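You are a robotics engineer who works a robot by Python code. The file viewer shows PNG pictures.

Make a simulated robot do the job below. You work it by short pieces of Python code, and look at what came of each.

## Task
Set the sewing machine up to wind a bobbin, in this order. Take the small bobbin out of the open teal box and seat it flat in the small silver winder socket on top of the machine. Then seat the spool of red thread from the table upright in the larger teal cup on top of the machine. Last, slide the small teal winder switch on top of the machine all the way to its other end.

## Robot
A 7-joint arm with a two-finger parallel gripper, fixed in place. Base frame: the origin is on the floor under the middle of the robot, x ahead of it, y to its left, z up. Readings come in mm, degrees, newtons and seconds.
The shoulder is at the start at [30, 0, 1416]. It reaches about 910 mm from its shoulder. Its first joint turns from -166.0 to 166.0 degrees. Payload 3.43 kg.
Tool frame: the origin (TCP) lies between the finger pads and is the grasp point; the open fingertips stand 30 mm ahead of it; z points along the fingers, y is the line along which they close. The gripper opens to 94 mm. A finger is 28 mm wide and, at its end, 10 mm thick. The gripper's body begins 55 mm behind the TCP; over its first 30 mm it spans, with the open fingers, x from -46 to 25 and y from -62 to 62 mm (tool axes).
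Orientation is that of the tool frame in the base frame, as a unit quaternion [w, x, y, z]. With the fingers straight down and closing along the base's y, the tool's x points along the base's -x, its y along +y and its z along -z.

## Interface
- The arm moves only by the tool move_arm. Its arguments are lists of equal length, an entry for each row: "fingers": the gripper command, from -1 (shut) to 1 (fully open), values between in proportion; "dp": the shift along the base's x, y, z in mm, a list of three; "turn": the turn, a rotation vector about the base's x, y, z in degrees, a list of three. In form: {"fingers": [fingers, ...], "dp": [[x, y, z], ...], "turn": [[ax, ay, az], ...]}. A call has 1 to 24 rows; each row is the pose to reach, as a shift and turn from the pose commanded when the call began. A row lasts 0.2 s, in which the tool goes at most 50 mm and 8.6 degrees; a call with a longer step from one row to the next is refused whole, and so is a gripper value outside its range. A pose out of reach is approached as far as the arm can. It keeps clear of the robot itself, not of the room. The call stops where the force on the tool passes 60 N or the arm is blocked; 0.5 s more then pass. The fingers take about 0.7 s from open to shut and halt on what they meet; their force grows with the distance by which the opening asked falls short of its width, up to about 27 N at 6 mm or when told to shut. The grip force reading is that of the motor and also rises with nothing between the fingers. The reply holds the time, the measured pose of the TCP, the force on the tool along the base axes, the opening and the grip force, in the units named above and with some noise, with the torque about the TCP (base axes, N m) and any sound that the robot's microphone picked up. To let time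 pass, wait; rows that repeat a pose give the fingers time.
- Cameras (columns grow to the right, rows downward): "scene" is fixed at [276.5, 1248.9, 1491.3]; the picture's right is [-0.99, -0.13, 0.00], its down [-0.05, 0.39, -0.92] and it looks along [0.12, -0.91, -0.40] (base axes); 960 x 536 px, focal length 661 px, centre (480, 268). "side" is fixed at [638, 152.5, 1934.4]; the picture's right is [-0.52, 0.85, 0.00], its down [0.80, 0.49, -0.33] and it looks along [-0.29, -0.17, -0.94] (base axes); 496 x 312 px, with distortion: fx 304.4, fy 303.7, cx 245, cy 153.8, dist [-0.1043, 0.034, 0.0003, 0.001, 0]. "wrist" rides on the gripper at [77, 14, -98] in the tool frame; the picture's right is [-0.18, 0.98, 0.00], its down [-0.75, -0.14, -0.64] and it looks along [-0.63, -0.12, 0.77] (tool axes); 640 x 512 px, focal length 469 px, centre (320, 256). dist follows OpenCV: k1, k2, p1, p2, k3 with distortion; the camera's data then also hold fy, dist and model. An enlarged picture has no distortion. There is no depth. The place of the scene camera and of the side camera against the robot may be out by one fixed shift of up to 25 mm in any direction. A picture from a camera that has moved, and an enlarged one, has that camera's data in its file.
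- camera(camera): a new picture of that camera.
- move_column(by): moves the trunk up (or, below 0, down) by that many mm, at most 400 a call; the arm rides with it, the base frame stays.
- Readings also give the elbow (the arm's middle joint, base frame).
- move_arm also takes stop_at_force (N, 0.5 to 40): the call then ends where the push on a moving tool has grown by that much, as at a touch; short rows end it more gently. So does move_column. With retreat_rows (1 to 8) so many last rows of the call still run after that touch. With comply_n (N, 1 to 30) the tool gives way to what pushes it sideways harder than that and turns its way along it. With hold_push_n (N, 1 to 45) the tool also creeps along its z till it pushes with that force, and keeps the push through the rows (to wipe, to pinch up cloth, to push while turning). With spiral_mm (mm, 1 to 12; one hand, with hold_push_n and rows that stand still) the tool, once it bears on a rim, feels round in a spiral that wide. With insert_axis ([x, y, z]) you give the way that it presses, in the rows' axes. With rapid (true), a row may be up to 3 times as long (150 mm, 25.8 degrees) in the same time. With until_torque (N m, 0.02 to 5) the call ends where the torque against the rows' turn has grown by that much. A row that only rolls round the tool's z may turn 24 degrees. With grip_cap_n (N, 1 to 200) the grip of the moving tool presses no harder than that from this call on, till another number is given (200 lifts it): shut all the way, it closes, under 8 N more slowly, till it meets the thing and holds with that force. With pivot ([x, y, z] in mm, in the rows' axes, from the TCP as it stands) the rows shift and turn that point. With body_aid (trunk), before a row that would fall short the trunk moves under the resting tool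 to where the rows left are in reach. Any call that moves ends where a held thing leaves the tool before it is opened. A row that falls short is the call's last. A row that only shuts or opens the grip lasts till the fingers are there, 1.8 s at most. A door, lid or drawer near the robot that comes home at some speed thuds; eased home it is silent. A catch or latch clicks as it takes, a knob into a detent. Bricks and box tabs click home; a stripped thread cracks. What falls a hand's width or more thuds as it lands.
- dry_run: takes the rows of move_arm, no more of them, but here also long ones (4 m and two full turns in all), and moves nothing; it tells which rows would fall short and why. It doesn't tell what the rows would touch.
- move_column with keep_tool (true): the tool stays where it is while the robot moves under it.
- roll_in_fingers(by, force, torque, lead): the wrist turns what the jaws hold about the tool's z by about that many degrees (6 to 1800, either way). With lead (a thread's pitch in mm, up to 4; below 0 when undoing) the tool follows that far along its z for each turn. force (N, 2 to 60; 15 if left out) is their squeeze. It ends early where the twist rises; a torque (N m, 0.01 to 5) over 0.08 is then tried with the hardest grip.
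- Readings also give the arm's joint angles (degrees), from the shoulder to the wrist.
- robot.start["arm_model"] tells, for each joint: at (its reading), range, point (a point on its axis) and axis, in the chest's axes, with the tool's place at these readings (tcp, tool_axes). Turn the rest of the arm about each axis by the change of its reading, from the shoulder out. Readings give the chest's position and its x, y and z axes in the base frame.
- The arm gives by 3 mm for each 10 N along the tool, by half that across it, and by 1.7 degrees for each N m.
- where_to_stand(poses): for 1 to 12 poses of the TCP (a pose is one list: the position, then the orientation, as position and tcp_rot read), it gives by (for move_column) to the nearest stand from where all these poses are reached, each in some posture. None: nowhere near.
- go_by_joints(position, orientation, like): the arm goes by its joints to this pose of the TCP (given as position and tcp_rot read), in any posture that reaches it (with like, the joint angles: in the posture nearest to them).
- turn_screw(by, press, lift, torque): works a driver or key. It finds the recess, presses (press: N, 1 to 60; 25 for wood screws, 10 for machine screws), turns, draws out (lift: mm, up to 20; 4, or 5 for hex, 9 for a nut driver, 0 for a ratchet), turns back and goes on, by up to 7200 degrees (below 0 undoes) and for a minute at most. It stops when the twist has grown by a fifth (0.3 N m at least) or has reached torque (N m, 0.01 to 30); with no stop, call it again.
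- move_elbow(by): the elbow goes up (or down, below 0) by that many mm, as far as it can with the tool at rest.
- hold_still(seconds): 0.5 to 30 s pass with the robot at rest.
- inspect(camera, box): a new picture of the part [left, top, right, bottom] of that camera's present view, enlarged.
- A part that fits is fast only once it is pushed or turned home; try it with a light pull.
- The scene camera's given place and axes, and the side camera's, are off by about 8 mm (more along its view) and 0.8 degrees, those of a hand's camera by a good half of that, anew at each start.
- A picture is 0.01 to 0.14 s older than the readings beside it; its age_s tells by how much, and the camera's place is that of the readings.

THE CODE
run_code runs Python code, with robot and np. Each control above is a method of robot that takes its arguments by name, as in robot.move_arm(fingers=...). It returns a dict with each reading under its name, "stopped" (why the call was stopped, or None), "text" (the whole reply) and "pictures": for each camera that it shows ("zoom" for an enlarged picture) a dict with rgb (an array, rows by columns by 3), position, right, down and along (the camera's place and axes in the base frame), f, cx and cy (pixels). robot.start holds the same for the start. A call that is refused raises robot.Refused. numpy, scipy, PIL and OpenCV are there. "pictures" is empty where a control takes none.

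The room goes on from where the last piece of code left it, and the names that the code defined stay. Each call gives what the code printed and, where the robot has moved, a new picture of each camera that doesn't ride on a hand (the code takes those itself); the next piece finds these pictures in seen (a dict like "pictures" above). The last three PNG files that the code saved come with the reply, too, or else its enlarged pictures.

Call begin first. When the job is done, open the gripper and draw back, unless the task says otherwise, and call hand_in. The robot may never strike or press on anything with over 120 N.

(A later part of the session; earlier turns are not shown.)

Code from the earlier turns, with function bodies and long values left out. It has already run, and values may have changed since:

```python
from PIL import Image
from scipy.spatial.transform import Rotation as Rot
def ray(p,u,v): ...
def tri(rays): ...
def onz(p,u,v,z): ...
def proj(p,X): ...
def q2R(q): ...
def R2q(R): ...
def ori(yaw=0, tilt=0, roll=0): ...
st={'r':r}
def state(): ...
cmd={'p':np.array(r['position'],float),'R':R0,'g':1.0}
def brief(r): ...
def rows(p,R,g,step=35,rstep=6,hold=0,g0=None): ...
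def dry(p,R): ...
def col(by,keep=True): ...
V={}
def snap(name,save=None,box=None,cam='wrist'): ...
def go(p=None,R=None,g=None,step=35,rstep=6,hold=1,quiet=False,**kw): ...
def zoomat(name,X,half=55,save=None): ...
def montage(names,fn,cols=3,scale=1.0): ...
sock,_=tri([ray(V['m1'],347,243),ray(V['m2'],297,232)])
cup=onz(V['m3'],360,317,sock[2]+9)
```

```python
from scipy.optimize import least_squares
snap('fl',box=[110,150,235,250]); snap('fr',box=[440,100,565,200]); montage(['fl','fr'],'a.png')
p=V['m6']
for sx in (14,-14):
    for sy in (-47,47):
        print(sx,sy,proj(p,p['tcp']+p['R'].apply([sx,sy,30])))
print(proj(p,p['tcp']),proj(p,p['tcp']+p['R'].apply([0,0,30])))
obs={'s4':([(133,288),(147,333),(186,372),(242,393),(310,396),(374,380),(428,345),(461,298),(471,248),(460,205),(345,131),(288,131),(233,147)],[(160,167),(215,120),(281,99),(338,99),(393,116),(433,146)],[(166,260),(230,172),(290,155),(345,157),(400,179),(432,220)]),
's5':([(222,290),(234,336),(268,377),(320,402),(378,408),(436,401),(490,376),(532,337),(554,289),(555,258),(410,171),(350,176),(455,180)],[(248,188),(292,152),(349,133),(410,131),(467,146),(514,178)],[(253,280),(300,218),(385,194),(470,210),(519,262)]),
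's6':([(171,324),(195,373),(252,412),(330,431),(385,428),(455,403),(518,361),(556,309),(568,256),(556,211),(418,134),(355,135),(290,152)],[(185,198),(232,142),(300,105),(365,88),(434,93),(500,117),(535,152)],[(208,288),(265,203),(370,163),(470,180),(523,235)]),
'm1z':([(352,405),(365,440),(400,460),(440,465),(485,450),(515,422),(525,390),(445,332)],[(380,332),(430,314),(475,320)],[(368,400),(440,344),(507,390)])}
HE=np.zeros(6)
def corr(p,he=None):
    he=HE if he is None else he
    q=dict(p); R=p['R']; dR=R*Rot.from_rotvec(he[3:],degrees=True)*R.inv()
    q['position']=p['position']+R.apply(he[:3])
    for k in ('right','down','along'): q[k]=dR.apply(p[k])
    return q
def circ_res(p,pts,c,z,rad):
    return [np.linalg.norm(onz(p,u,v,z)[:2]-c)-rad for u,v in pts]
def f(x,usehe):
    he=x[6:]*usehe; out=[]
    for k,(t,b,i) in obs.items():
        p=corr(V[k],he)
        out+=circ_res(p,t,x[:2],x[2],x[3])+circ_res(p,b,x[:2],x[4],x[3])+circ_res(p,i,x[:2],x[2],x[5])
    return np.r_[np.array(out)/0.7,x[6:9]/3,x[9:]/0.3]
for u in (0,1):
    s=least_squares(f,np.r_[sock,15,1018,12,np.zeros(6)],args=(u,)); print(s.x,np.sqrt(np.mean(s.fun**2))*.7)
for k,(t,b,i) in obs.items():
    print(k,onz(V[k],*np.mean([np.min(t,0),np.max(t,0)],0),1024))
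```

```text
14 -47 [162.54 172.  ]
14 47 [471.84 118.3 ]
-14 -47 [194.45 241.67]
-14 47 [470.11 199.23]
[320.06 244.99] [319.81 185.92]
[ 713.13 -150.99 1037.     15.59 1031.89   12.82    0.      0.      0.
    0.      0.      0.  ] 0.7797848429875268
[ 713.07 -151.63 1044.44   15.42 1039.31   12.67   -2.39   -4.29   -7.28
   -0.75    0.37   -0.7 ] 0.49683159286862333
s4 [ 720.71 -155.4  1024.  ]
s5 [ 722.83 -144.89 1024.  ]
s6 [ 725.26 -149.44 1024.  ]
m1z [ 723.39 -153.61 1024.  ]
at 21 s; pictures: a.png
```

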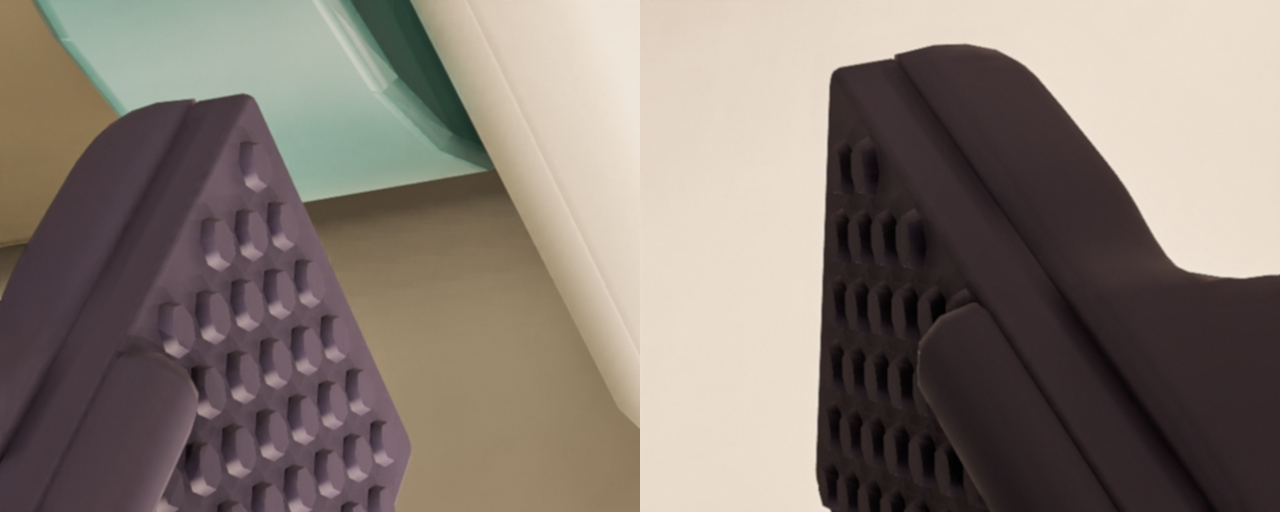

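```python
for k,p in V.items():
    M=np.stack([p['right'],p['down'],p['along']],1)
    Mt=p['R'].inv().as_matrix()@M
    if k=='m1': M1=Mt
    print(k,p['tcp'],p['R'].inv().apply(p['position']-p['tcp']),Rot.from_matrix(Mt@M1.T).as_rotvec(degrees=True),p['f'],p['cx'],p['cy'])
```

```text
m1 [ 622.9 -149.2 1149.3] [ 77.23  12.94 -97.97] [-0. -0. -0.] 469.4 320.0 256.0
m1z [ 622.9 -149.2 1149.3] [ 77.23  12.94 -97.97] [-0. -0. -0.] 1502.1 352.0 435.2
m2 [ 663.  -131.4 1112.3] [ 77.3  15.5 -97.3] [-0.15  0.04 -0.01] 469.4 320.0 256.0
m3 [ 646.3 -109.9 1097. ] [ 76.9   13.99 -99.46] [-0.23 -0.09  0.16] 469.4 320.0 256.0
_ [ 690.1 -170.4 1085.5] [ 77.42  14.25 -98.4 ] [-0.32 -0.11 -0.01] 469.4 320.0 256.0
c1 [ 646.3 -109.9 1096.9] [ 76.84  14.07 -99.46] [-0.23 -0.09  0.16] 2184.8 136.1 -27.9
m4 [ 661.2 -137.6 1100.5] [ 76.38  13.43 -98.72] [-0.26  0.08  0.  ] 469.4 320.0 256.0
s4 [ 661.2 -137.6 1100.5] [ 76.38  13.43 -98.72] [-0.26  0.08  0.  ] 2184.8 -8.1 367.7
m5 [ 666.4 -184.1 1089.5] [ 77.32  14.98 -98.5 ] [-0.08  0.19 -0.01] 469.4 320.0 256.0
s5 [ 666.4 -184.1 1089.5] [ 77.32  14.98 -98.5 ] [-0.08  0.19 -0.01] 2184.8 280.4 293.2
m6 [ 690.1 -170.4 1085.5] [ 77.42  14.25 -98.4 ] [-0.32 -0.11 -0.01] 469.4 320.0 256.0
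s6 [ 690.1 -170.4 1085.5] [ 77.42  14.25 -98.4 ] [-0.32 -0.11 -0.01] 2176.9 88.1 673.4
fl [ 690.1 -170.4 1085.5] [ 77.42  14.25 -98.4 ] [-0.32 -0.11 -0.01] 2403.3 1075.2 542.7
fr [ 690.1 -170.4 1085.5] [ 77.42  14.25 -98.4 ] [-0.32 -0.11 -0.01] 2403.3 -614.4 798.7
at 21 s; pictures: none, as the robot has not moved
```

```python
p0=robot.start['pictures']['wrist']; Rs=q2R(robot.start['tcp_rot'])
CT={'position':np.array([77.,14,-98]),'R':Rot.identity(),'f':469.4,'cx':320,'cy':256}
for k in ('right','down','along'): CT[k]=np.mean([V[n]['R'].inv().apply(V[n][k]) for n in ('m1','m2','m3','m4','m5','m6')],0)
print(CT)
fobs=np.array([(158.8,168.4),(190.3,237.3),(477.5,113.7),(474.6,192.2)])
def f(x):
    he=x[6:12]; out=[]; 
    for j,(k,(t,b,i)) in enumerate(obs.items()):
        p=corr(V[k],he); p['position']=p['position']+x[15+3*j:18+3*j]
        out+=circ_res(p,t,x[:2],x[2],x[3])+circ_res(p,b,x[:2],x[4],x[3])+circ_res(p,i,x[:2],x[2],x[5])
    hw,hy,tz=x[12:15]
    fp=np.array([[hw,-hy,tz],[-hw,-hy,tz],[hw,hy,tz],[-hw,hy,tz]])
    fr=(proj(corr(CT,he),fp)-fobs).ravel()/0.7
    return np.r_[np.array(out)/0.4,x[6:9]/3,x[9:12]/0.35,fr,(hw-14)/0.5,(hy-47)/0.4,(tz-30)/0.5,x[15:]/0.8]
s=least_squares(f,np.r_[sock,15,1018,12,np.zeros(6),14,47,30,np.zeros(12)]); print(s.x[:6],s.x[6:12],s.x[12:15],s.x[15:],np.sqrt(np.mean(s.fun**2)))
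print(np.sqrt(np.diag(np.linalg.inv(s.jac.T@s.jac)))[:15])
print(s.fun[-29:])
```

```text
{'position': array([ 77.,  14., -98.]), 'R': Rotation.from_matrix(array([[1., 0., 0.],
                            [0., 1., 0.],
                            [0., 0., 1.]])), 'f': 469.4, 'cx': 320, 'cy': 256, 'right': array([-0.18,  0.98,  0.  ]), 'down': array([-0.75, -0.14, -0.64]), 'along': array([-0.63, -0.12,  0.77])}
[ 712.5  -150.77 1040.1    15.11 1035.04   12.4 ] [-2.62 -1.03  1.58 -0.34 -0.11 -0.17] [13.3  47.24 29.92] [ 0.33 -0.74 -0.36  0.68  0.02  0.82 -0.61 -0.41 -0.41 -0.41  1.12 -0.05] 0.509085739805699
[1.02 0.48 1.36 0.15 1.41 0.15 0.78 0.76 1.11 0.24 0.25 0.16 0.15 0.35
 0.49]
[-0.87 -0.34  0.53 -0.96 -0.3  -0.47  0.2   0.28 -0.06 -0.51 -0.34 -0.63
  0.23  0.83 -1.4   0.6  -0.16  0.41 -0.92 -0.45  0.86  0.03  1.03 -0.76
 -0.51 -0.52 -0.51  1.41 -0.06]
at 21 s; pictures: none, as the robot has not moved
```

```python
HE=s.x[6:12].copy(); sock=np.array([712.5,-150.8,1040.1])
go([680,-170,1115],ori(0,10),quiet=True)
go([680,-55,1115],ori(0,10)); state(); snap('m7'); cup=onz(corr(V['m3']),360,317,1048); print(cup); zoomat('c7',cup,70)
go([660,-20,1115],ori(-35,5)); state(); snap('m8'); zoomat('c8',cup,70)
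sw=onz(corr(V['m1']),264,177,1050); print(sw)
go([620,-190,1115],ori(0,0)); state(); snap('m9'); zoomat('w9',sw,60)
go([630,-150,1115],ori(-60,0)); state(); snap('m10'); zoomat('w10',sw,60)
montage(['c7','c8','w9','w10'],'a.png',2)
```

```text
t 22.7 p [681.3, -52.6, 1115.4] z [0.171, -0.0, -0.985] y [0.004, 1.0, 0.0] F [0.1, 0.6, 0.2] w 93.9 gf 0.1 J [4.6, 56.4, -0.4, 69.7, 1.5, 44.1, -5.6] trunk [-325.0, 265.0]  
   > joints allow a turn about the tool's z of: [210.0, -200.0]
[ 711.58  -51.57 1048.  ]
t 24.9 p [662.0, -19.6, 1116.5] z [0.073, -0.046, -0.996] y [0.578, 0.816, 0.005] F [0.3, -0.4, 0.1] w 93.9 gf 0.1 J [-5.0, 56.5, -10.9, 70.0, 8.4, 50.1, 29.4] trunk [-325.0, 265.0]  
   > joints allow a turn about the tool's z of: [170.0, -230.0]
[ 656.48 -183.73 1050.  ]
t 27.2 p [620.2, -188.8, 1114.2] z [0.002, 0.004, -1.0] y [0.004, 1.0, 0.004] F [0.0, 0.6, -0.4] w 93.9 gf 0.1 J [17.5, 56.6, -0.6, 69.0, 0.9, 54.4, -18.1] trunk [-325.0, 265.0]  
   > joints allow a turn about the tool's z of: [220.0, -180.0]
t 30.3 p [629.9, -150.2, 1113.6] z [0.003, 0.005, -1.0] y [0.87, 0.494, 0.005] F [-0.1, -0.5, -0.2] w 93.9 gf 0.0 J [6.6, 57.1, -13.8, 69.5, 14.6, 54.9, 37.7] trunk [-325.0, 265.0]  
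   > joints allow a turn about the tool's z of: [150.0, -240.0]
at 31 s; pictures: scene, side, a.png
```

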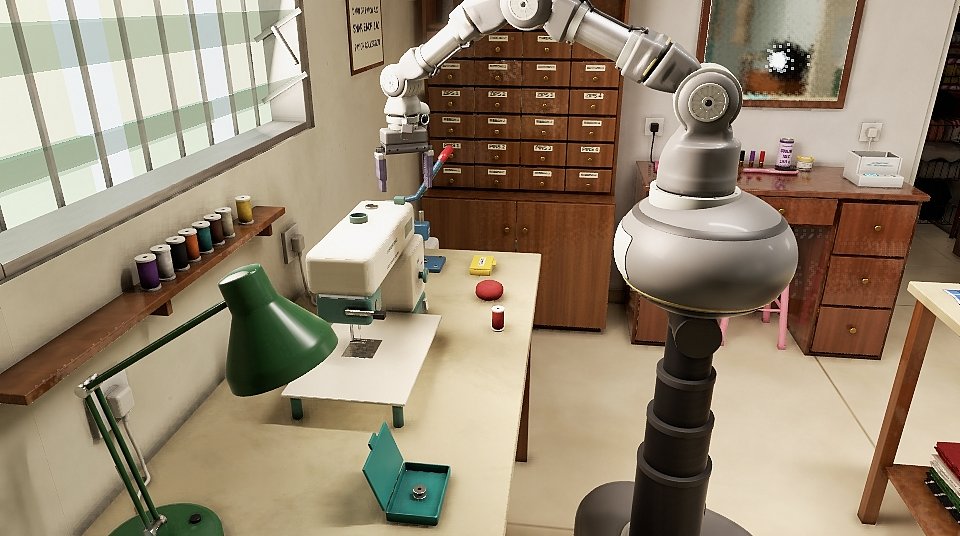

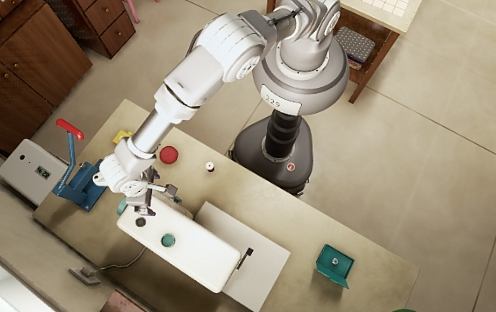

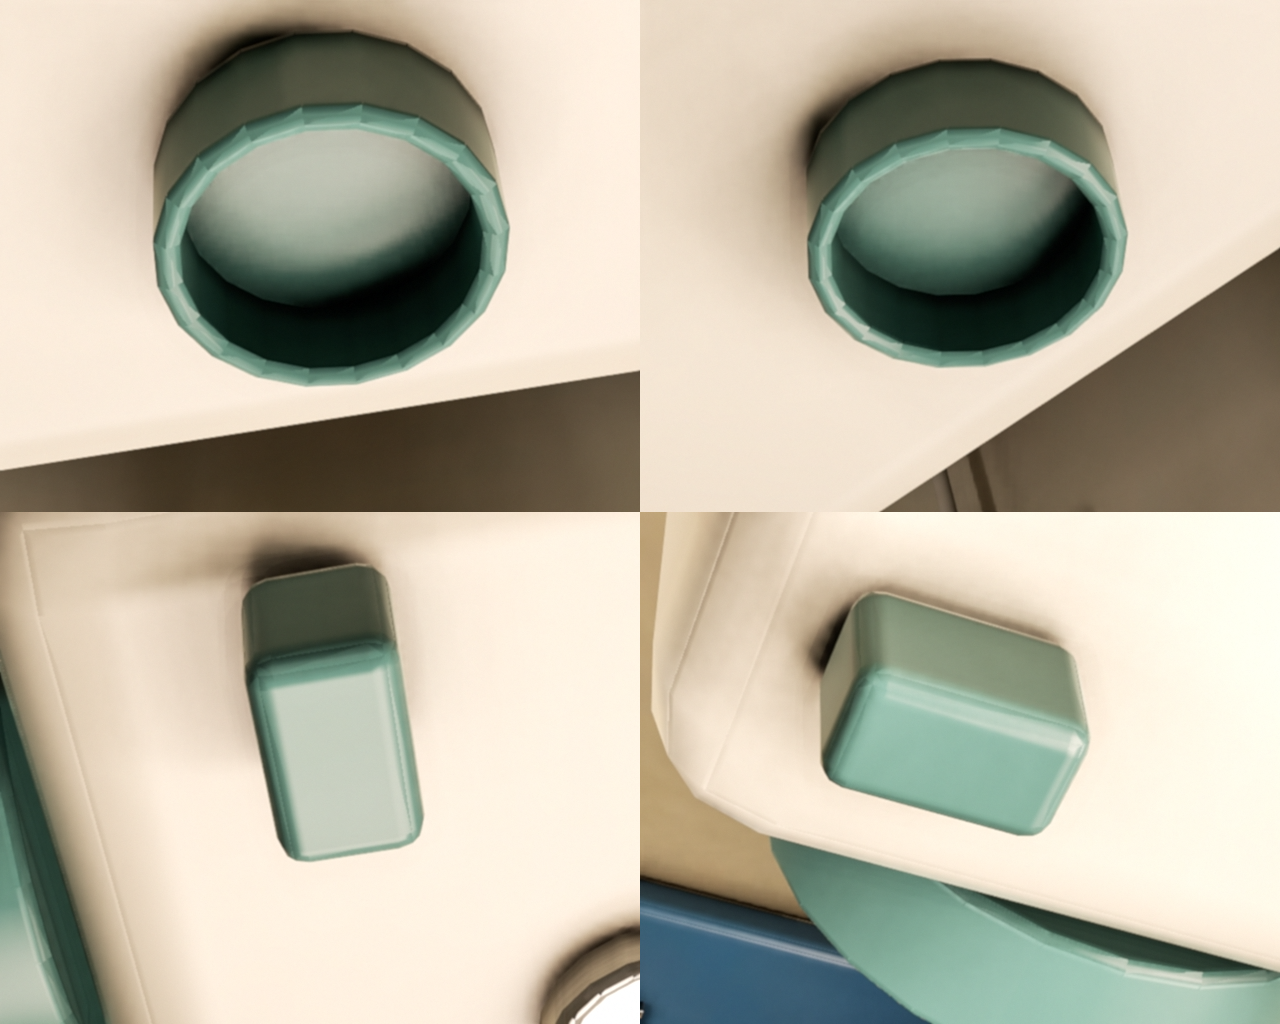

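```python
cobs={'c7':([(153,241),(158,285),(181,327),(222,362),(277,382),(355,384),(420,364),(472,324),(502,276),(509,230),(497,182),(418,119),(362,105),(303,107),(246,125),(197,158)],[(176,111),(216,72),(269,43),(352,31),(408,45),(452,73),(482,111)],[(181,246),(215,178),(305,130),(360,129),(445,163),(482,235),(440,318),(340,366),(235,337)]),
'c8':([(168,244),(173,285),(197,323),(240,353),(298,366),(352,365),(410,345),(456,312),(481,270),(487,235),(476,195),(412,141),(360,128),(306,129),(255,145),(205,175)],[(182,125),(212,96),(257,72),(302,60),(350,60),(398,72),(440,96),(464,127)],[(191,250),(222,187),(310,149),(400,158),(464,235),(420,313),(320,350),(230,322)]),
'c1':([(127,291),(141,330),(526,260),(517,214),(484,182),(440,155),(381,139),(315,137),(254,149),(197,175),(152,210)],[(150,116),(190,80),(245,54),(305,37),(368,39),(420,54),(467,83),(498,122)],[(158,280),(210,198),(340,157),(460,193),(497,260)])}
def fitc(obs,x0):
    def f(x):
        out=[]
        for j,(k,(t,b,i)) in enumerate(obs.items()):
            p=corr(V[k]); p['position']=p['position']+x[6+3*j:9+3*j]
            out+=circ_res(p,t,x[:2],x[2],x[3])+circ_res(p,b,x[:2],x[4],x[3])+circ_res(p,i,x[:2],x[2],x[5])
        return np.r_[np.array(out)/0.4,x[6:]/0.8]
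    s=least_squares(f,np.r_[x0,np.zeros(3*len(obs))]); print(s.x[:6],s.x[6:],np.sqrt(np.mean(s.fun**2))); return s.x[:6]
xc=fitc(cobs,np.r_[cup,19,1034,16]); cup=xc[:3]
a=[(248,158),(396,130),(426,325),(288,352)]; b=[(236,155),(450,222),(401,328),(183,264)]
sc4=[]
for A,B in zip(a,[b[1-1],b[1],b[2],b[3]]): pass
for z in (1046,1049,1052):
    print(z,[onz(corr(V['w9']),*A,z)[:2] for A in a]); print(z,[onz(corr(V['w10']),*A,z)[:2] for A in b])
```

```text
[ 712.52  -50.38 1049.59   19.65 1036.23   16.58] [-0.33 -0.38  0.15  0.09  0.15  0.01  0.23  0.23 -0.17] 0.4889245754187319
1046 [array([ 648.25, -188.99]), array([ 647.88, -174.6 ]), array([ 671.44, -174.53]), array([ 672.15, -189.02])]
1046 [array([ 646.21, -178.87]), array([ 669.32, -179.4 ]), array([ 669.99, -193.52]), array([ 645.64, -193.07])]
1049 [array([ 646.4 , -188.73]), array([ 646.04, -174.6 ]), array([ 669.17, -174.53]), array([ 669.87, -188.76])]
1049 [array([ 645.46, -177.04]), array([ 668.15, -177.56]), array([ 668.81, -191.42]), array([ 644.9 , -190.98])]
1052 [array([ 644.55, -188.47]), array([ 644.19, -174.6 ]), array([ 666.9 , -174.53]), array([ 667.59, -188.5 ])]
1052 [array([ 644.71, -175.21]), array([ 666.98, -175.72]), array([ 667.63, -189.32]), array([ 644.16, -188.89])]
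at 31 s; pictures: none, as the robot has not moved
```

```python
sw=np.array([656,-182,1052.])
go([500,-80,1150],ori(0,0),quiet=True)
go([400,300,1100],ori(0,0))
col(-150,keep=False)
state(); snap('b0','a.png')
```

```text
t 36.2 p [400.5, 302.8, 1095.7] z [0.0, 0.002, -1.0] y [0.004, 1.0, 0.002] F [0.0, -0.6, 0.0] w 93.9 gf 0.0 J [-40.3, 41.0, -1.4, 106.7, 1.7, 32.2, 38.1] trunk [-325.0, 265.0]  
   > joints allow a turn about the tool's z of: [180.0, -260.0]
t 38.5 p [400.8, 303.6, 947.8] z [0.002, 0.004, -1.0] y [0.004, 1.0, 0.004] F [0.1, -0.5, -0.3] w 93.9 gf 0.1 J [-39.8, 41.0, -0.8, 106.7, 1.2, 32.1, 38.4] trunk [-175.0, 415.0]
at 39 s; pictures: scene, side, a.png
```

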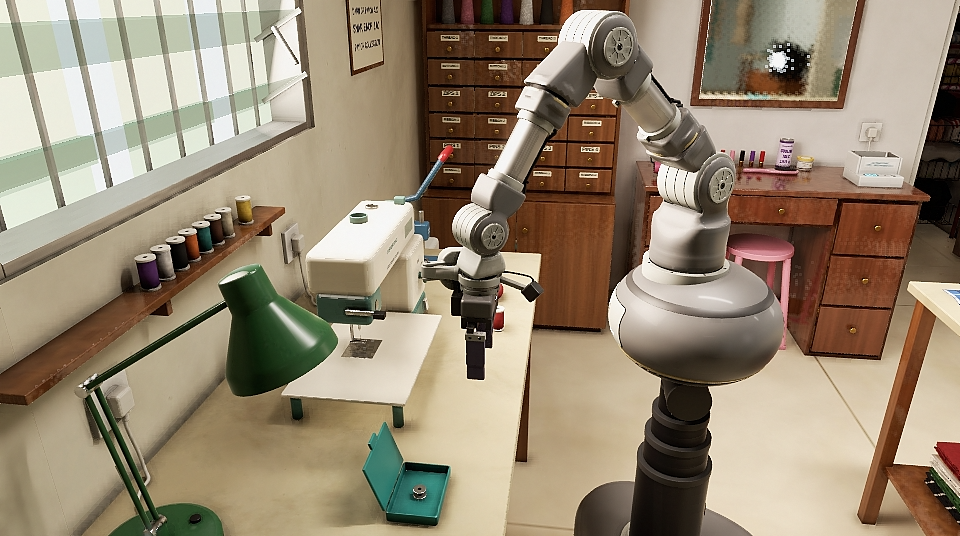

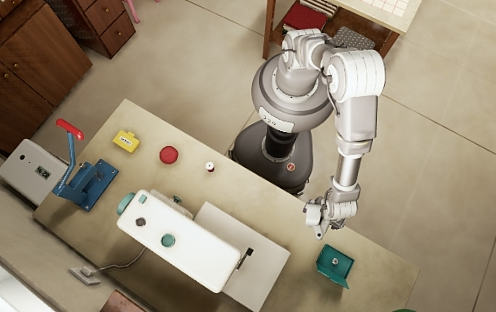

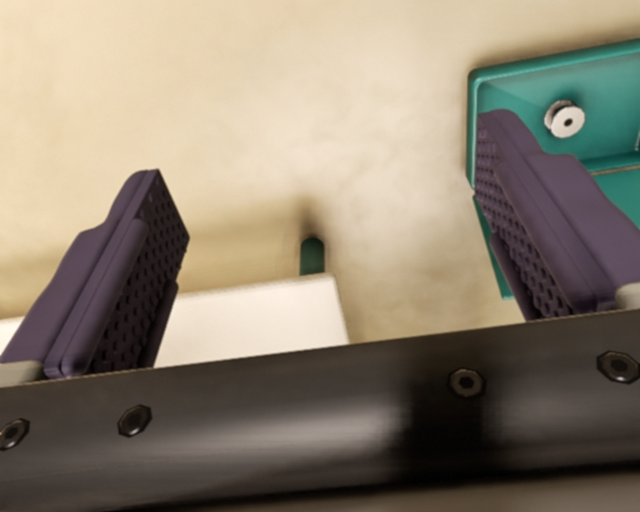

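```python
bob=onz(corr(V['b0']),568,122,770); print(bob)
zoomat('bz0',bob,45)
col(-70,keep=False)
go([410,455,870],ori(0,0)); state(); snap('b1'); zoomat('bz1',bob,50)
montage(['b1','bz0','bz1'],'a.png')
```

```text
[475.55 446.83 770.  ]
t 40.3 p [400.7, 303.4, 877.7] z [0.002, 0.004, -1.0] y [0.004, 1.0, 0.004] F [-0.3, -0.1, -0.2] w 93.9 gf 0.0 J [-40.0, 40.8, -1.1, 106.8, 1.5, 32.2, 38.2] trunk [-105.0, 485.0]  
t 42.0 p [411.9, 454.2, 871.5] z [0.0, 0.002, -1.0] y [0.004, 1.0, 0.002] F [0.0, 0.3, -0.3] w 93.9 gf 0.2 J [-51.0, 54.7, -1.8, 77.6, 2.1, 47.6, 48.8] trunk [-105.0, 485.0]  
   > joints allow a turn about the tool's z of: [150.0, -260.0]
at 43 s; pictures: scene, side, a.png
```

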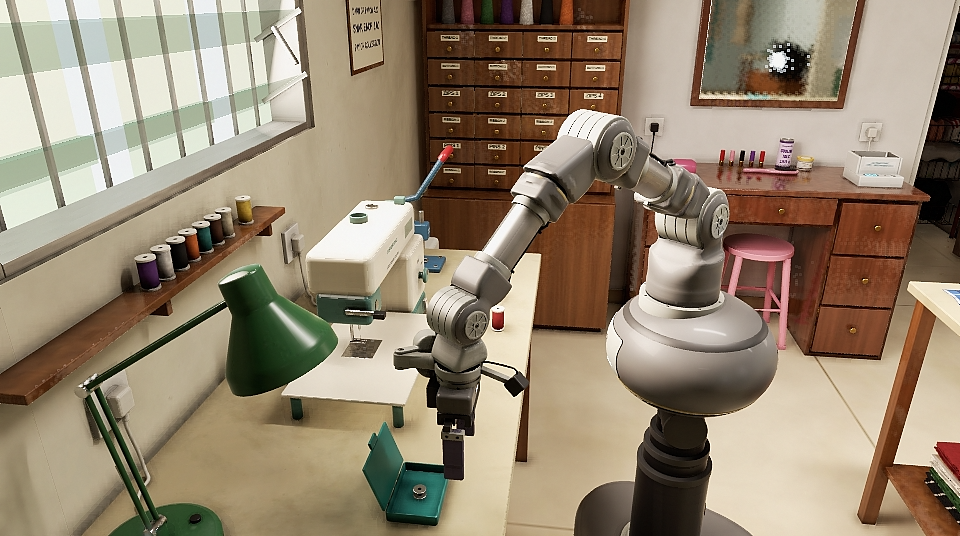

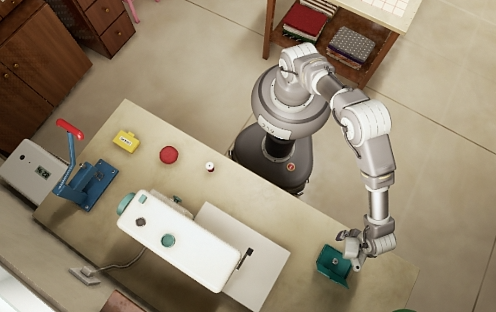

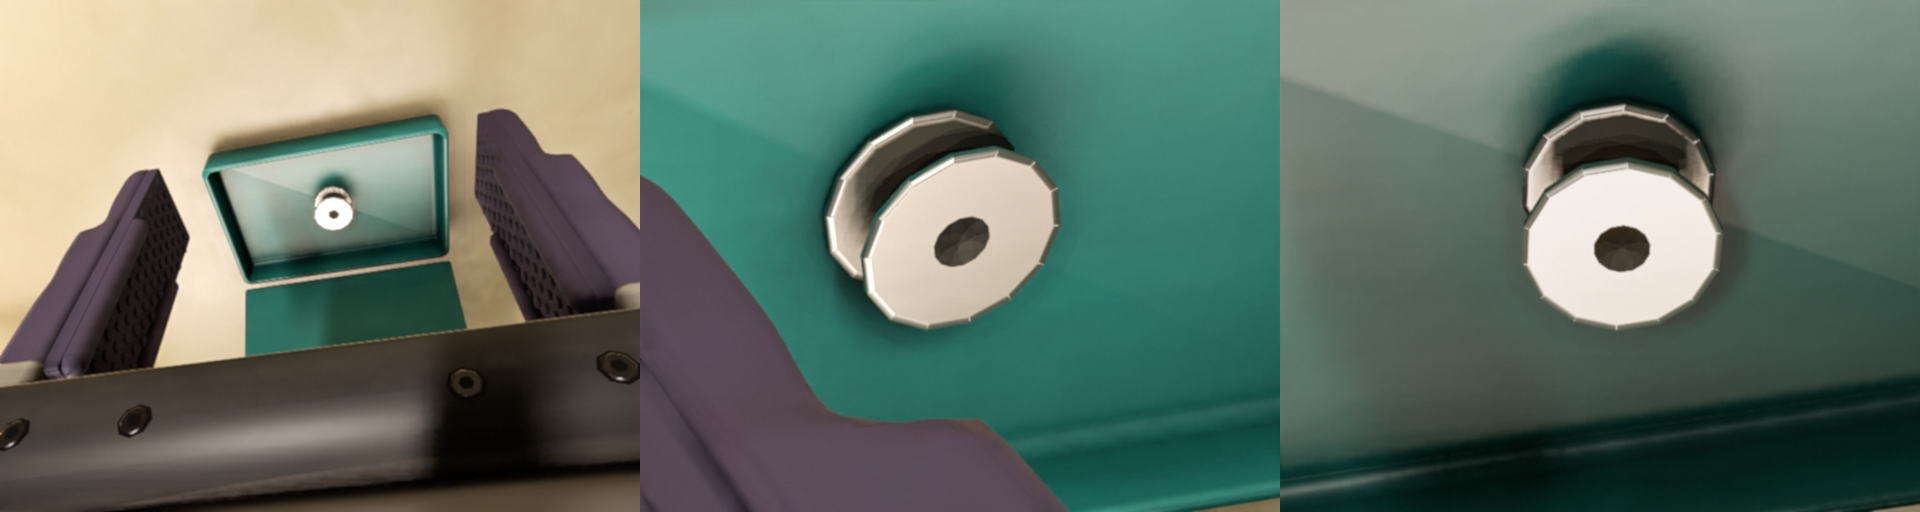

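```python
bob,e=tri([ray(corr(V['bz0']),321.5,241.5),ray(corr(V['bz1']),342,248.5)]); print(bob,e)
for q in [(205,167),(447,128),(450,255),(247,282)]: print(onz(corr(V['b1']),*q,bob[2]+5))
for q in [(244,262),(440,240),(337,162),(337,330)]: print(onz(corr(V['bz1']),*q,bob[2])-bob)
TILT=12
go([440,bob[1],835],ori(0,TILT)); state(); snap('b2'); zoomat('bz2',bob,50)
montage(['b2','bz2'],'a.png')
```

```text
[478.81 449.28 765.85] [0.58, 0.58]
[437.39 394.33 770.85]
[439.07 507.65 770.85]
[514.97 508.28 770.85]
[513.18 392.77 770.85]
[  0.44 -10.12   0.  ]
[ 1.56 10.14  0.  ]
[-9.77  1.35  0.  ]
[10.91 -2.16  0.  ]
t 43.7 p [441.3, 449.3, 834.5] z [0.205, -0.001, -0.979] y [0.006, 1.0, 0.001] F [0.3, 0.3, 0.2] w 93.9 gf 0.1 J [-56.3, 58.2, -9.2, 79.9, -2.8, 34.9, 54.3] trunk [-105.0, 485.0]  
   > joints allow a turn about the tool's z of: [160.0, -260.0]
at 44 s; pictures: scene, side, a.png
```

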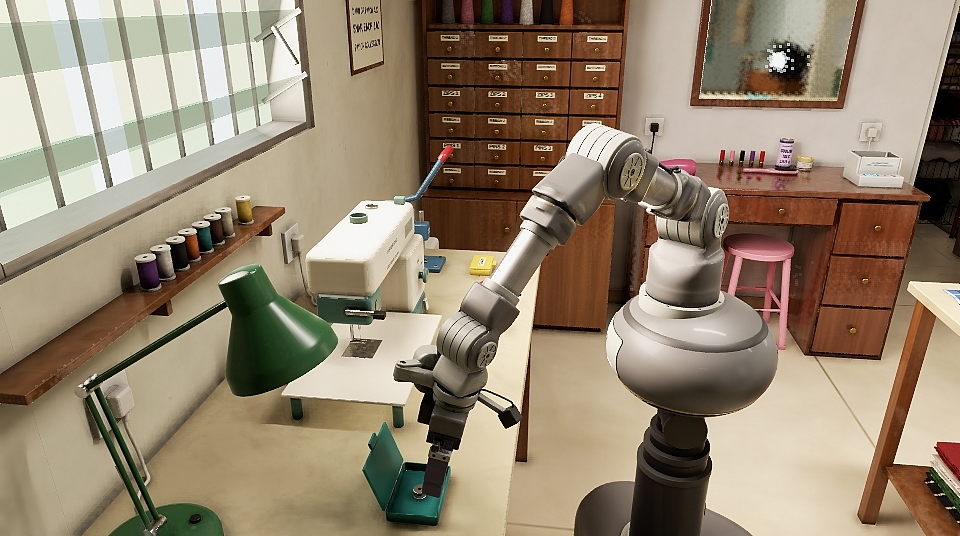

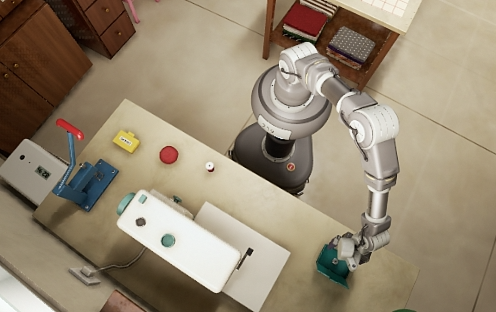

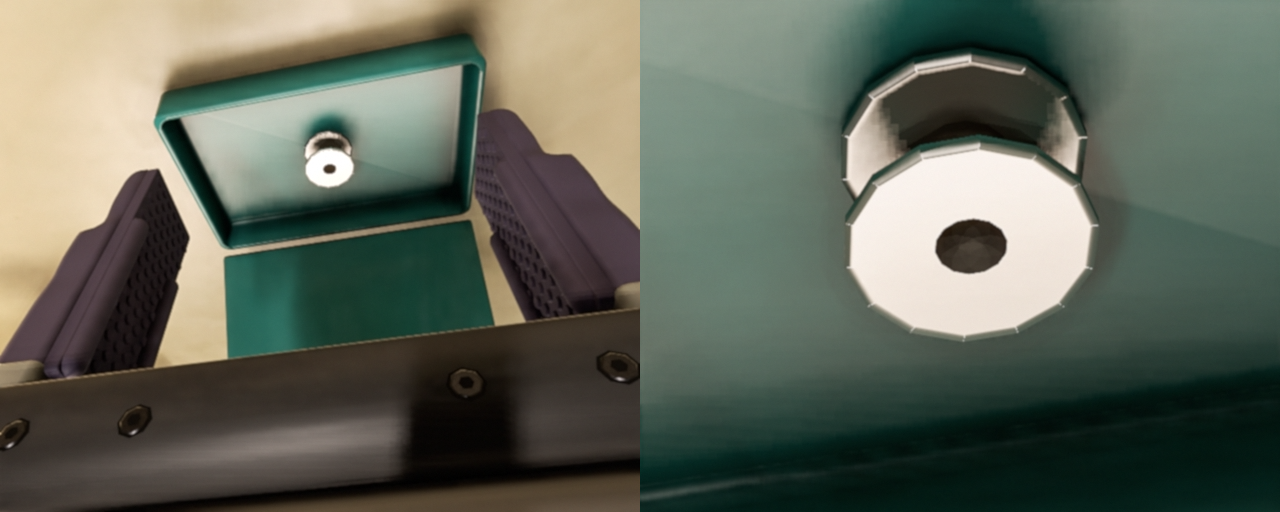

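```python
bob,e=tri([ray(corr(V['bz0']),321.5,241.5),ray(corr(V['bz1']),342,248.5),ray(corr(V['bz2']),331,246)]); print(bob,e)
go([440,bob[1],850],quiet=True)
def grip(w,**kw):
    g=w/47-1 if w>0 else -1
    r=robot.move_arm(fingers=[g]*2,dp=[[0,0,0]]*2,turn=[[0,0,0]]*2,**kw); cmd['g']=g; r=state(); brief(r); return r
grip(36); snap('g36',box=[220,110,420,270]); snap('g36f')
grip(20); snap('g20',box=[220,110,420,270])
montage(['g36','g20'],'a.png'); montage(['g36f'],'b.png')
```

```text
[479.28 449.7  765.8 ] [1.03, 0.38, 1.01]
t 46.7 p [441.1, 449.2, 848.0] z [0.207, -0.0, -0.978] y [0.004, 1.0, 0.0] F [0.2, 0.22, 0.19] w 36.2 gf 0.2 J [-56.3, 56.6, -9.3, 80.3, -2.9, 36.0, 54.2] trunk [-105.0, 485.0]  
t 48.2 p [440.3, 449.3, 847.6] z [0.205, -0.0, -0.979] y [0.004, 1.0, 0.0] F [-0.02, -0.19, -0.05] w 20.2 gf 0.1 J [-56.4, 56.6, -9.3, 80.4, -2.9, 36.0, 54.2] trunk [-105.0, 485.0]
at 48 s; pictures: scene, side, a.png, b.png
```

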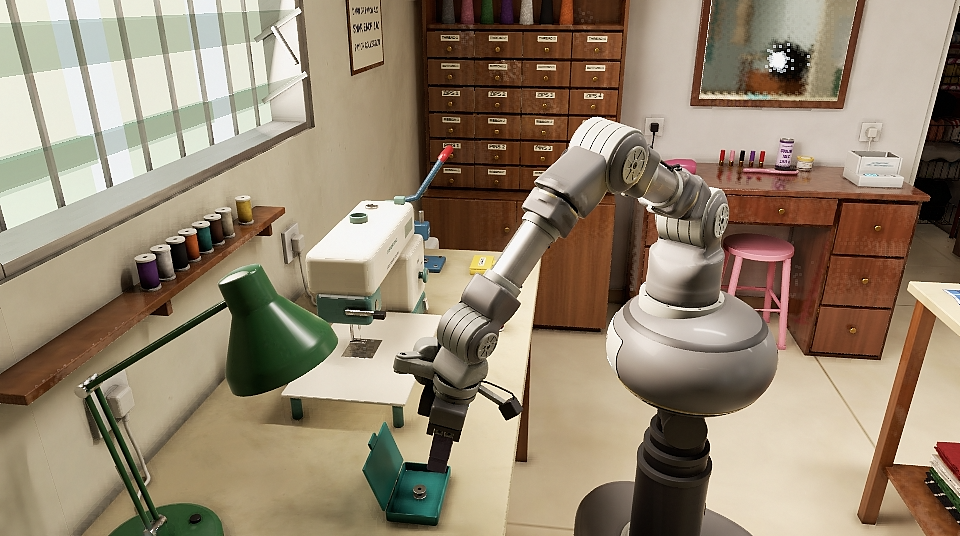

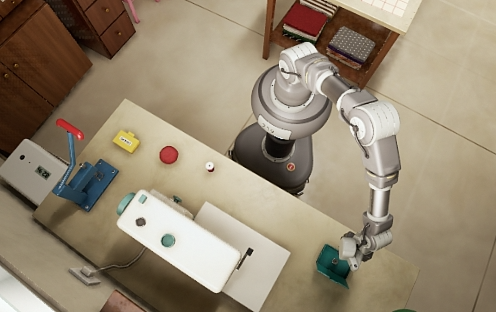

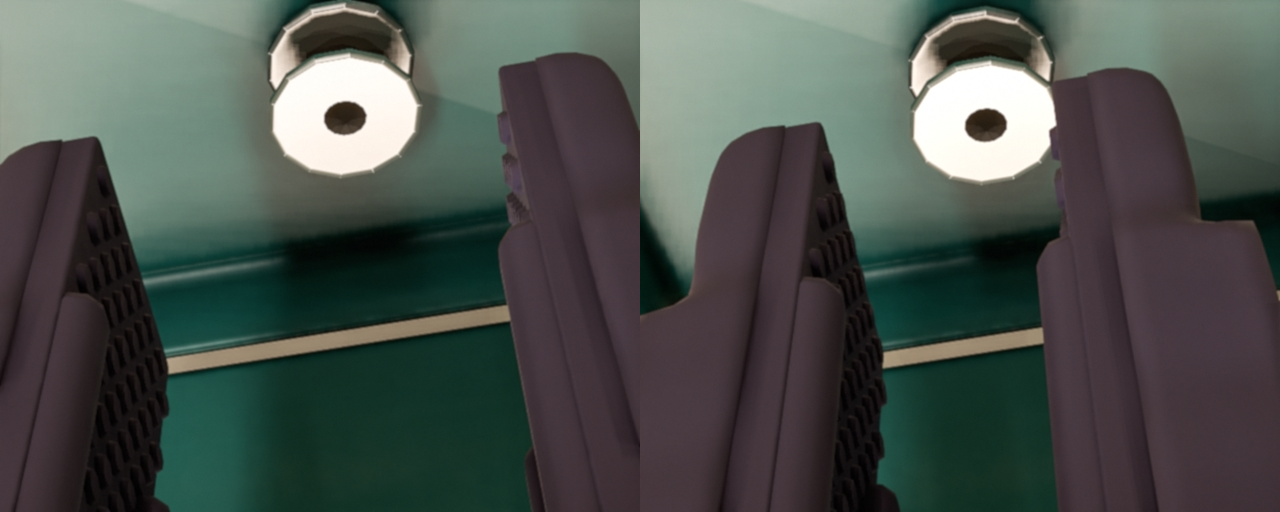

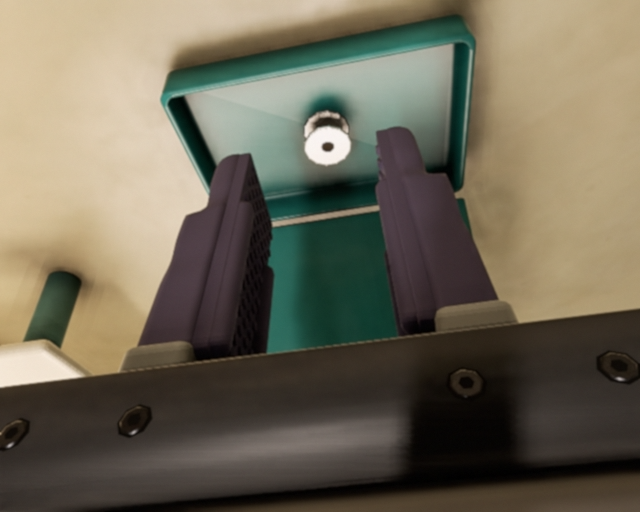

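```python
p=corr(V['bz2'])
bot=[(330,49),(272,61),(228,93),(202,135),(386,62),(427,95),(447,136)]
top=[(205,220),(206,267),(228,307),(271,333),(324,342),(378,332),(427,304),(455,267),(460,226),(442,182)]
s=least_squares(lambda x:circ_res(p,top,x[:2],765.2,x[2])+circ_res(p,bot,x[:2],x[3],x[2]),[479,449,10,754]); print(s.x,s.fun)
def tcp_for(tip,R,xo=0): return np.array(tip,float)-R.apply([xo,0,30])
def tip_of(r,xo=0): return np.array(r['position'])+q2R(r['tcp_rot']).apply([xo,0,30])
def fine(p,R,tol=0.5,n=3,quiet=False):
    p=np.array(p,float)
    for i in range(n):
        r=state(); e=p-r['position']; Re=R*q2R(r['tcp_rot']).inv()
        if np.linalg.norm(e)<tol and np.degrees(Re.magnitude())<0.3: break
        go(cmd['p']+e,Re*cmd['R'],quiet=True,step=15)
    else: r=state()
    if not quiet: brief(r); print('err',p-r['position'])
    return r
grip(38)
RG=ori(0,TILT); XO=3
tgt=tcp_for(bob+[0,0,12],RG,XO)
go(tgt,RG,step=15); fine(tgt,RG)
snap('b3f'); snap('b3',box=[220,110,420,270]); snap('sc',cam='scene',box=[360,420,480,530]); montage(['b3f','b3'],'a.png'); montage(['sc'],'b.png')
```

```text
[480.79 450.31  10.51 753.76] [ 0.1  -0.15  0.06  0.08  0.1  -0.04 -0.05  0.03 -0.    0.2   0.19  0.08
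 -0.19 -0.07 -0.01 -0.24 -0.09]
t 49.7 p [440.6, 448.9, 847.6] z [0.205, -0.0, -0.979] y [0.004, 1.0, 0.0] F [-0.02, -0.06, 0.0] w 38.2 gf 0.0 J [-56.4, 56.6, -9.3, 80.4, -2.9, 36.0, 54.2] trunk [-105.0, 485.0]  
t 51.0 p [476.7, 446.4, 805.8] z [0.205, -0.002, -0.979] y [0.004, 1.0, -0.002] F [-0.6, 0.7, 0.5] w 38.2 gf 0.0 J [-52.8, 64.0, -8.4, 72.4, -2.6, 36.2, 51.9] trunk [-105.0, 485.0]  
   > joints allow a turn about the tool's z of: [150.0, -260.0]
t 54.7 p [477.3, 450.1, 807.4] z [0.205, -0.002, -0.979] y [0.004, 1.0, -0.002] F [-0.33, -0.02, -0.03] w 38.2 gf 0.1 J [-53.0, 64.2, -8.4, 71.7, -2.6, 36.7, 52.0] trunk [-105.0, 485.0]  
err [-1.33 -0.4   0.37]
at 55 s; pictures: scene, side, a.png, b.png
```

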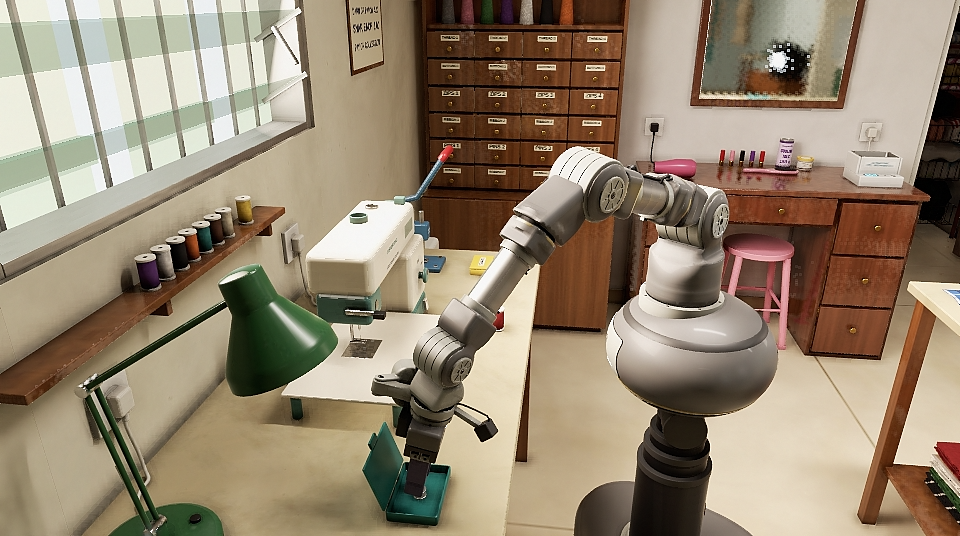

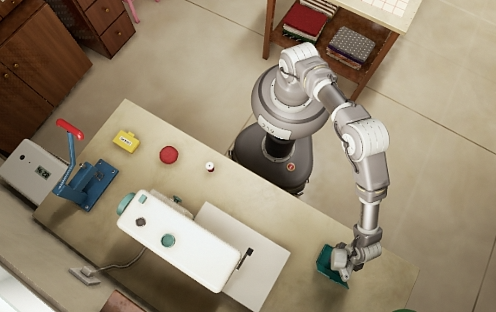

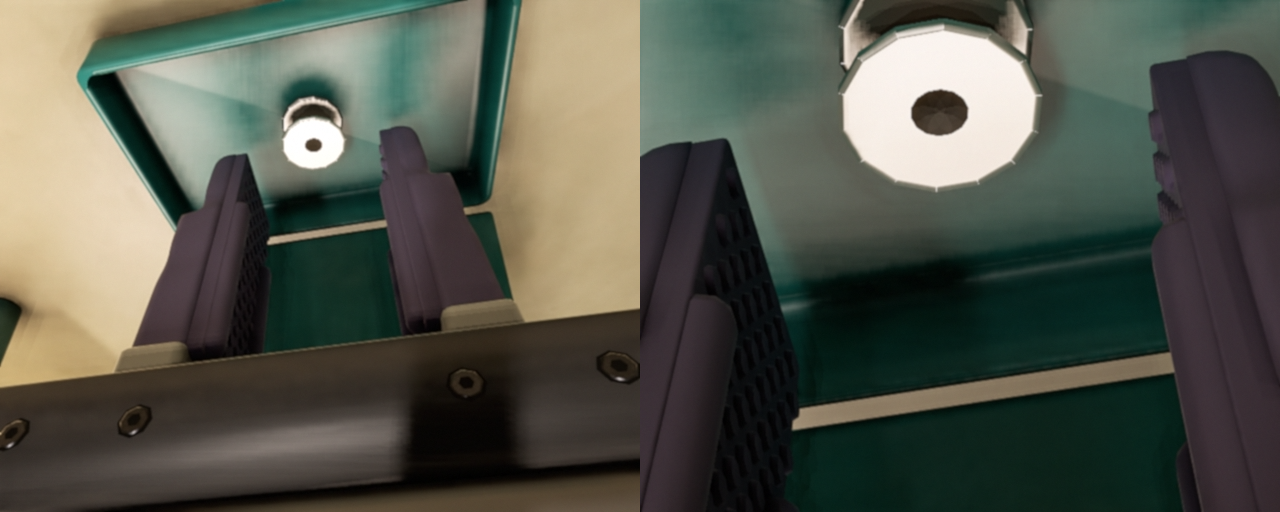

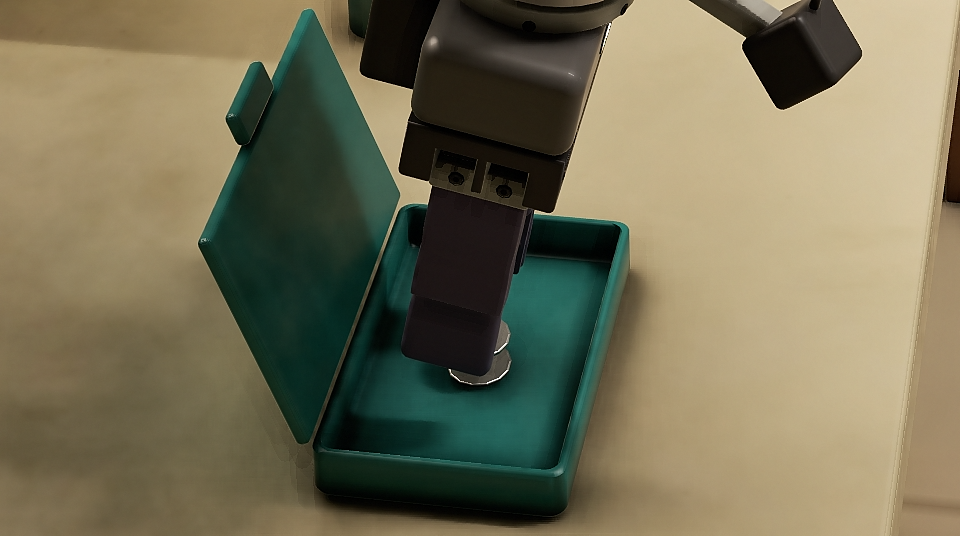

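```python
def toolcam(p):
    # the camera of picture p, put rigidly on the TCP reading
    c=corr(CT); q=dict(p); R=p['R']
    q['position']=p['tcp']+R.apply(c['position'])
    for k in ('right','down','along'): q[k]=R.apply(c[k])
    return q
for pp in (corr(V['b3']),toolcam(V['b3'])): print(onz(pp,300,112,765.8))
print(tip_of(st['r'],XO))
r=go(cmd['p']+[0,0,-14],step=5); 
r=go(cmd['p']+[0,0,-12],step=1,stop_at_force=2.0)
print('low corner',tip_of(r,13.3)); r=state(); brief(r); print('low corner',tip_of(r,13.3))
snap('b4',box=[220,110,420,270]); snap('sc',cam='scene',box=[360,420,480,530]); montage(['b4'],'a.png'); montage(['sc'],'b.png')
```

```text
[479.01 449.52 765.8 ]
[479.09 449.26 765.8 ]
[480.51 450.04 777.42]
t 55.8 p [476.1, 450.4, 793.5] z [0.205, -0.0, -0.979] y [0.004, 1.0, 0.0] F [-0.5, -0.8, -0.1] w 38.2 gf 0.0 J [-52.9, 65.7, -8.4, 71.2, -2.5, 35.7, 52.2] trunk [-105.0, 485.0]  
   > joints allow a turn about the tool's z of: [150.0, -260.0]
!! off by [-1.61  1.69 -4.74] stopped in row 10: the force on the tool changed by as much as was asked; the commanded pose now lies on the row's line, as far along as the tool got
t 58.3 p [478.6, 450.1, 787.4] z [0.205, -0.0, -0.979] y [0.004, 1.0, 0.0] F [-0.4, 0.6, 1.5] w 38.2 gf 0.0 J [-52.7, 66.9, -8.4, 70.1, -2.5, 35.6, 52.1] trunk [-105.0, 485.0] STOP stopped in row 10: the force on the tool changed by as much as was asked; the commanded pose now lies on the row's line, as far along as the tool got
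   > joints allow a turn about the tool's z of: [150.0, -260.0]
   > stopped in row 10: the force on the tool changed by as much as was asked; the commanded pose now lies on the row's line, as far along as the tool got
low corner [471.73 450.14 755.31]
t 58.9 p [478.6, 450.1, 787.4] z [0.205, -0.0, -0.979] y [0.004, 1.0, 0.0] F [-0.26, -0.77, 1.26] w 38.2 gf 0.1 J [-52.8, 66.9, -8.4, 70.1, -2.5, 35.6, 52.1] trunk [-105.0, 485.0]  
low corner [471.73 450.14 755.31]
at 59 s; pictures: scene, side, a.png, b.png
```

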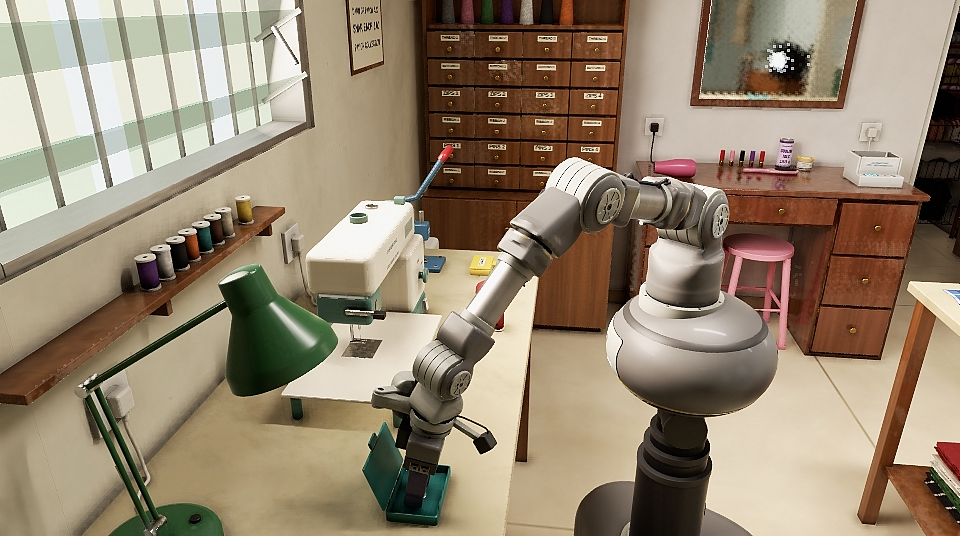

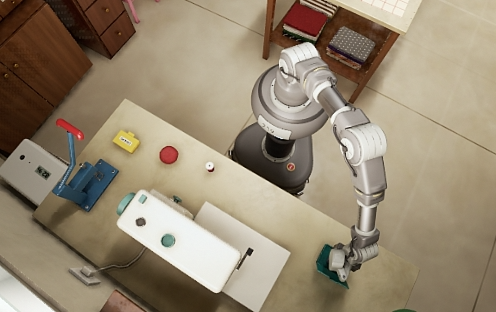

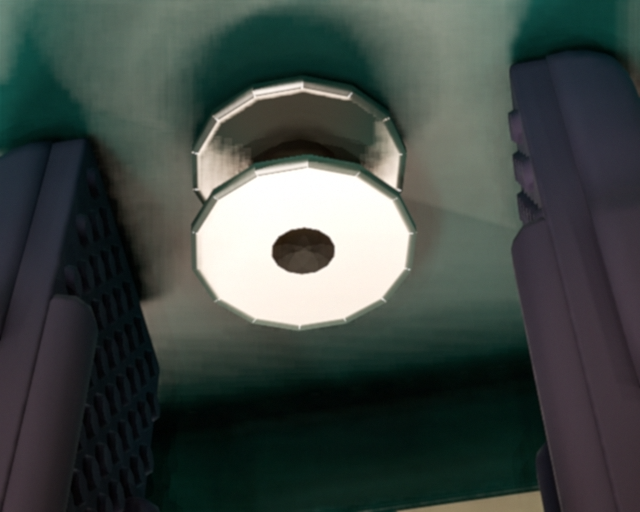

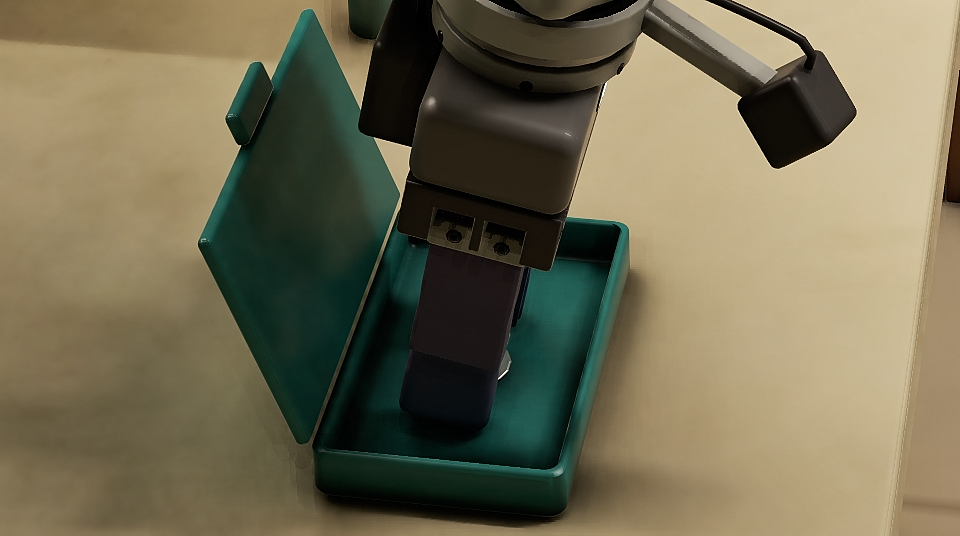

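```python
p=toolcam(V['b4'])
top=[(191,233),(193,268),(215,302),(254,322),(300,330),(347,323),(386,301),(412,268),(416,232),(402,198)]
bot=[(192,153),(213,114),(252,87),(302,77),(353,86),(390,114),(406,152)]
s=least_squares(lambda x:circ_res(p,top,x[:2],766.2,x[2])+circ_res(p,bot,x[:2],x[3],x[2]),[479,449,10,754]); print(s.x,s.fun)
print(onz(p,303.5,250.5,766.8))
bob=np.array([479.0,449.5,766.8]); bob[:2]=onz(p,303.5,250.5,766.8)[:2]
XO=3.5
tgt=tcp_for([bob[0],bob[1],761.5],RG,XO)
go(tgt,RG,step=3); r=fine(tgt,RG,tol=0.6); print(tip_of(r,XO))
snap('b5',box=[220,110,420,270]); print(onz(toolcam(V['b5']),303,210,766.8)); montage(['b5'],'a.png')
```

```text
[479.87 449.07  10.37 754.58] [ 0.04 -0.03  0.11 -0.06  0.04  0.09 -0.07 -0.05 -0.07  0.16 -0.03 -0.12
 -0.04  0.02  0.12 -0.01 -0.11]
[479.29 449.13 766.8 ]
t 59.6 p [475.6, 449.3, 790.0] z [0.207, 0.0, -0.978] y [-0.004, 1.0, -0.0] F [0.3, 0.3, -0.2] w 38.2 gf 0.1 J [-52.9, 66.0, -8.3, 71.4, -2.6, 35.2, 51.9] trunk [-105.0, 485.0]  
   > joints allow a turn about the tool's z of: [150.0, -260.0]
t 63.5 p [475.7, 449.0, 790.8] z [0.215, 0.002, -0.977] y [-0.004, 1.0, 0.002] F [-0.02, 0.17, -0.33] w 38.2 gf 0.1 J [-53.1, 65.7, -8.6, 71.9, -2.8, 34.6, 52.0] trunk [-105.0, 485.0]  
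err [0.78 0.13 0.77]
[478.72 449.06 760.75]
[474.88 448.47 766.8 ]
at 63 s; pictures: scene, side, a.png
```

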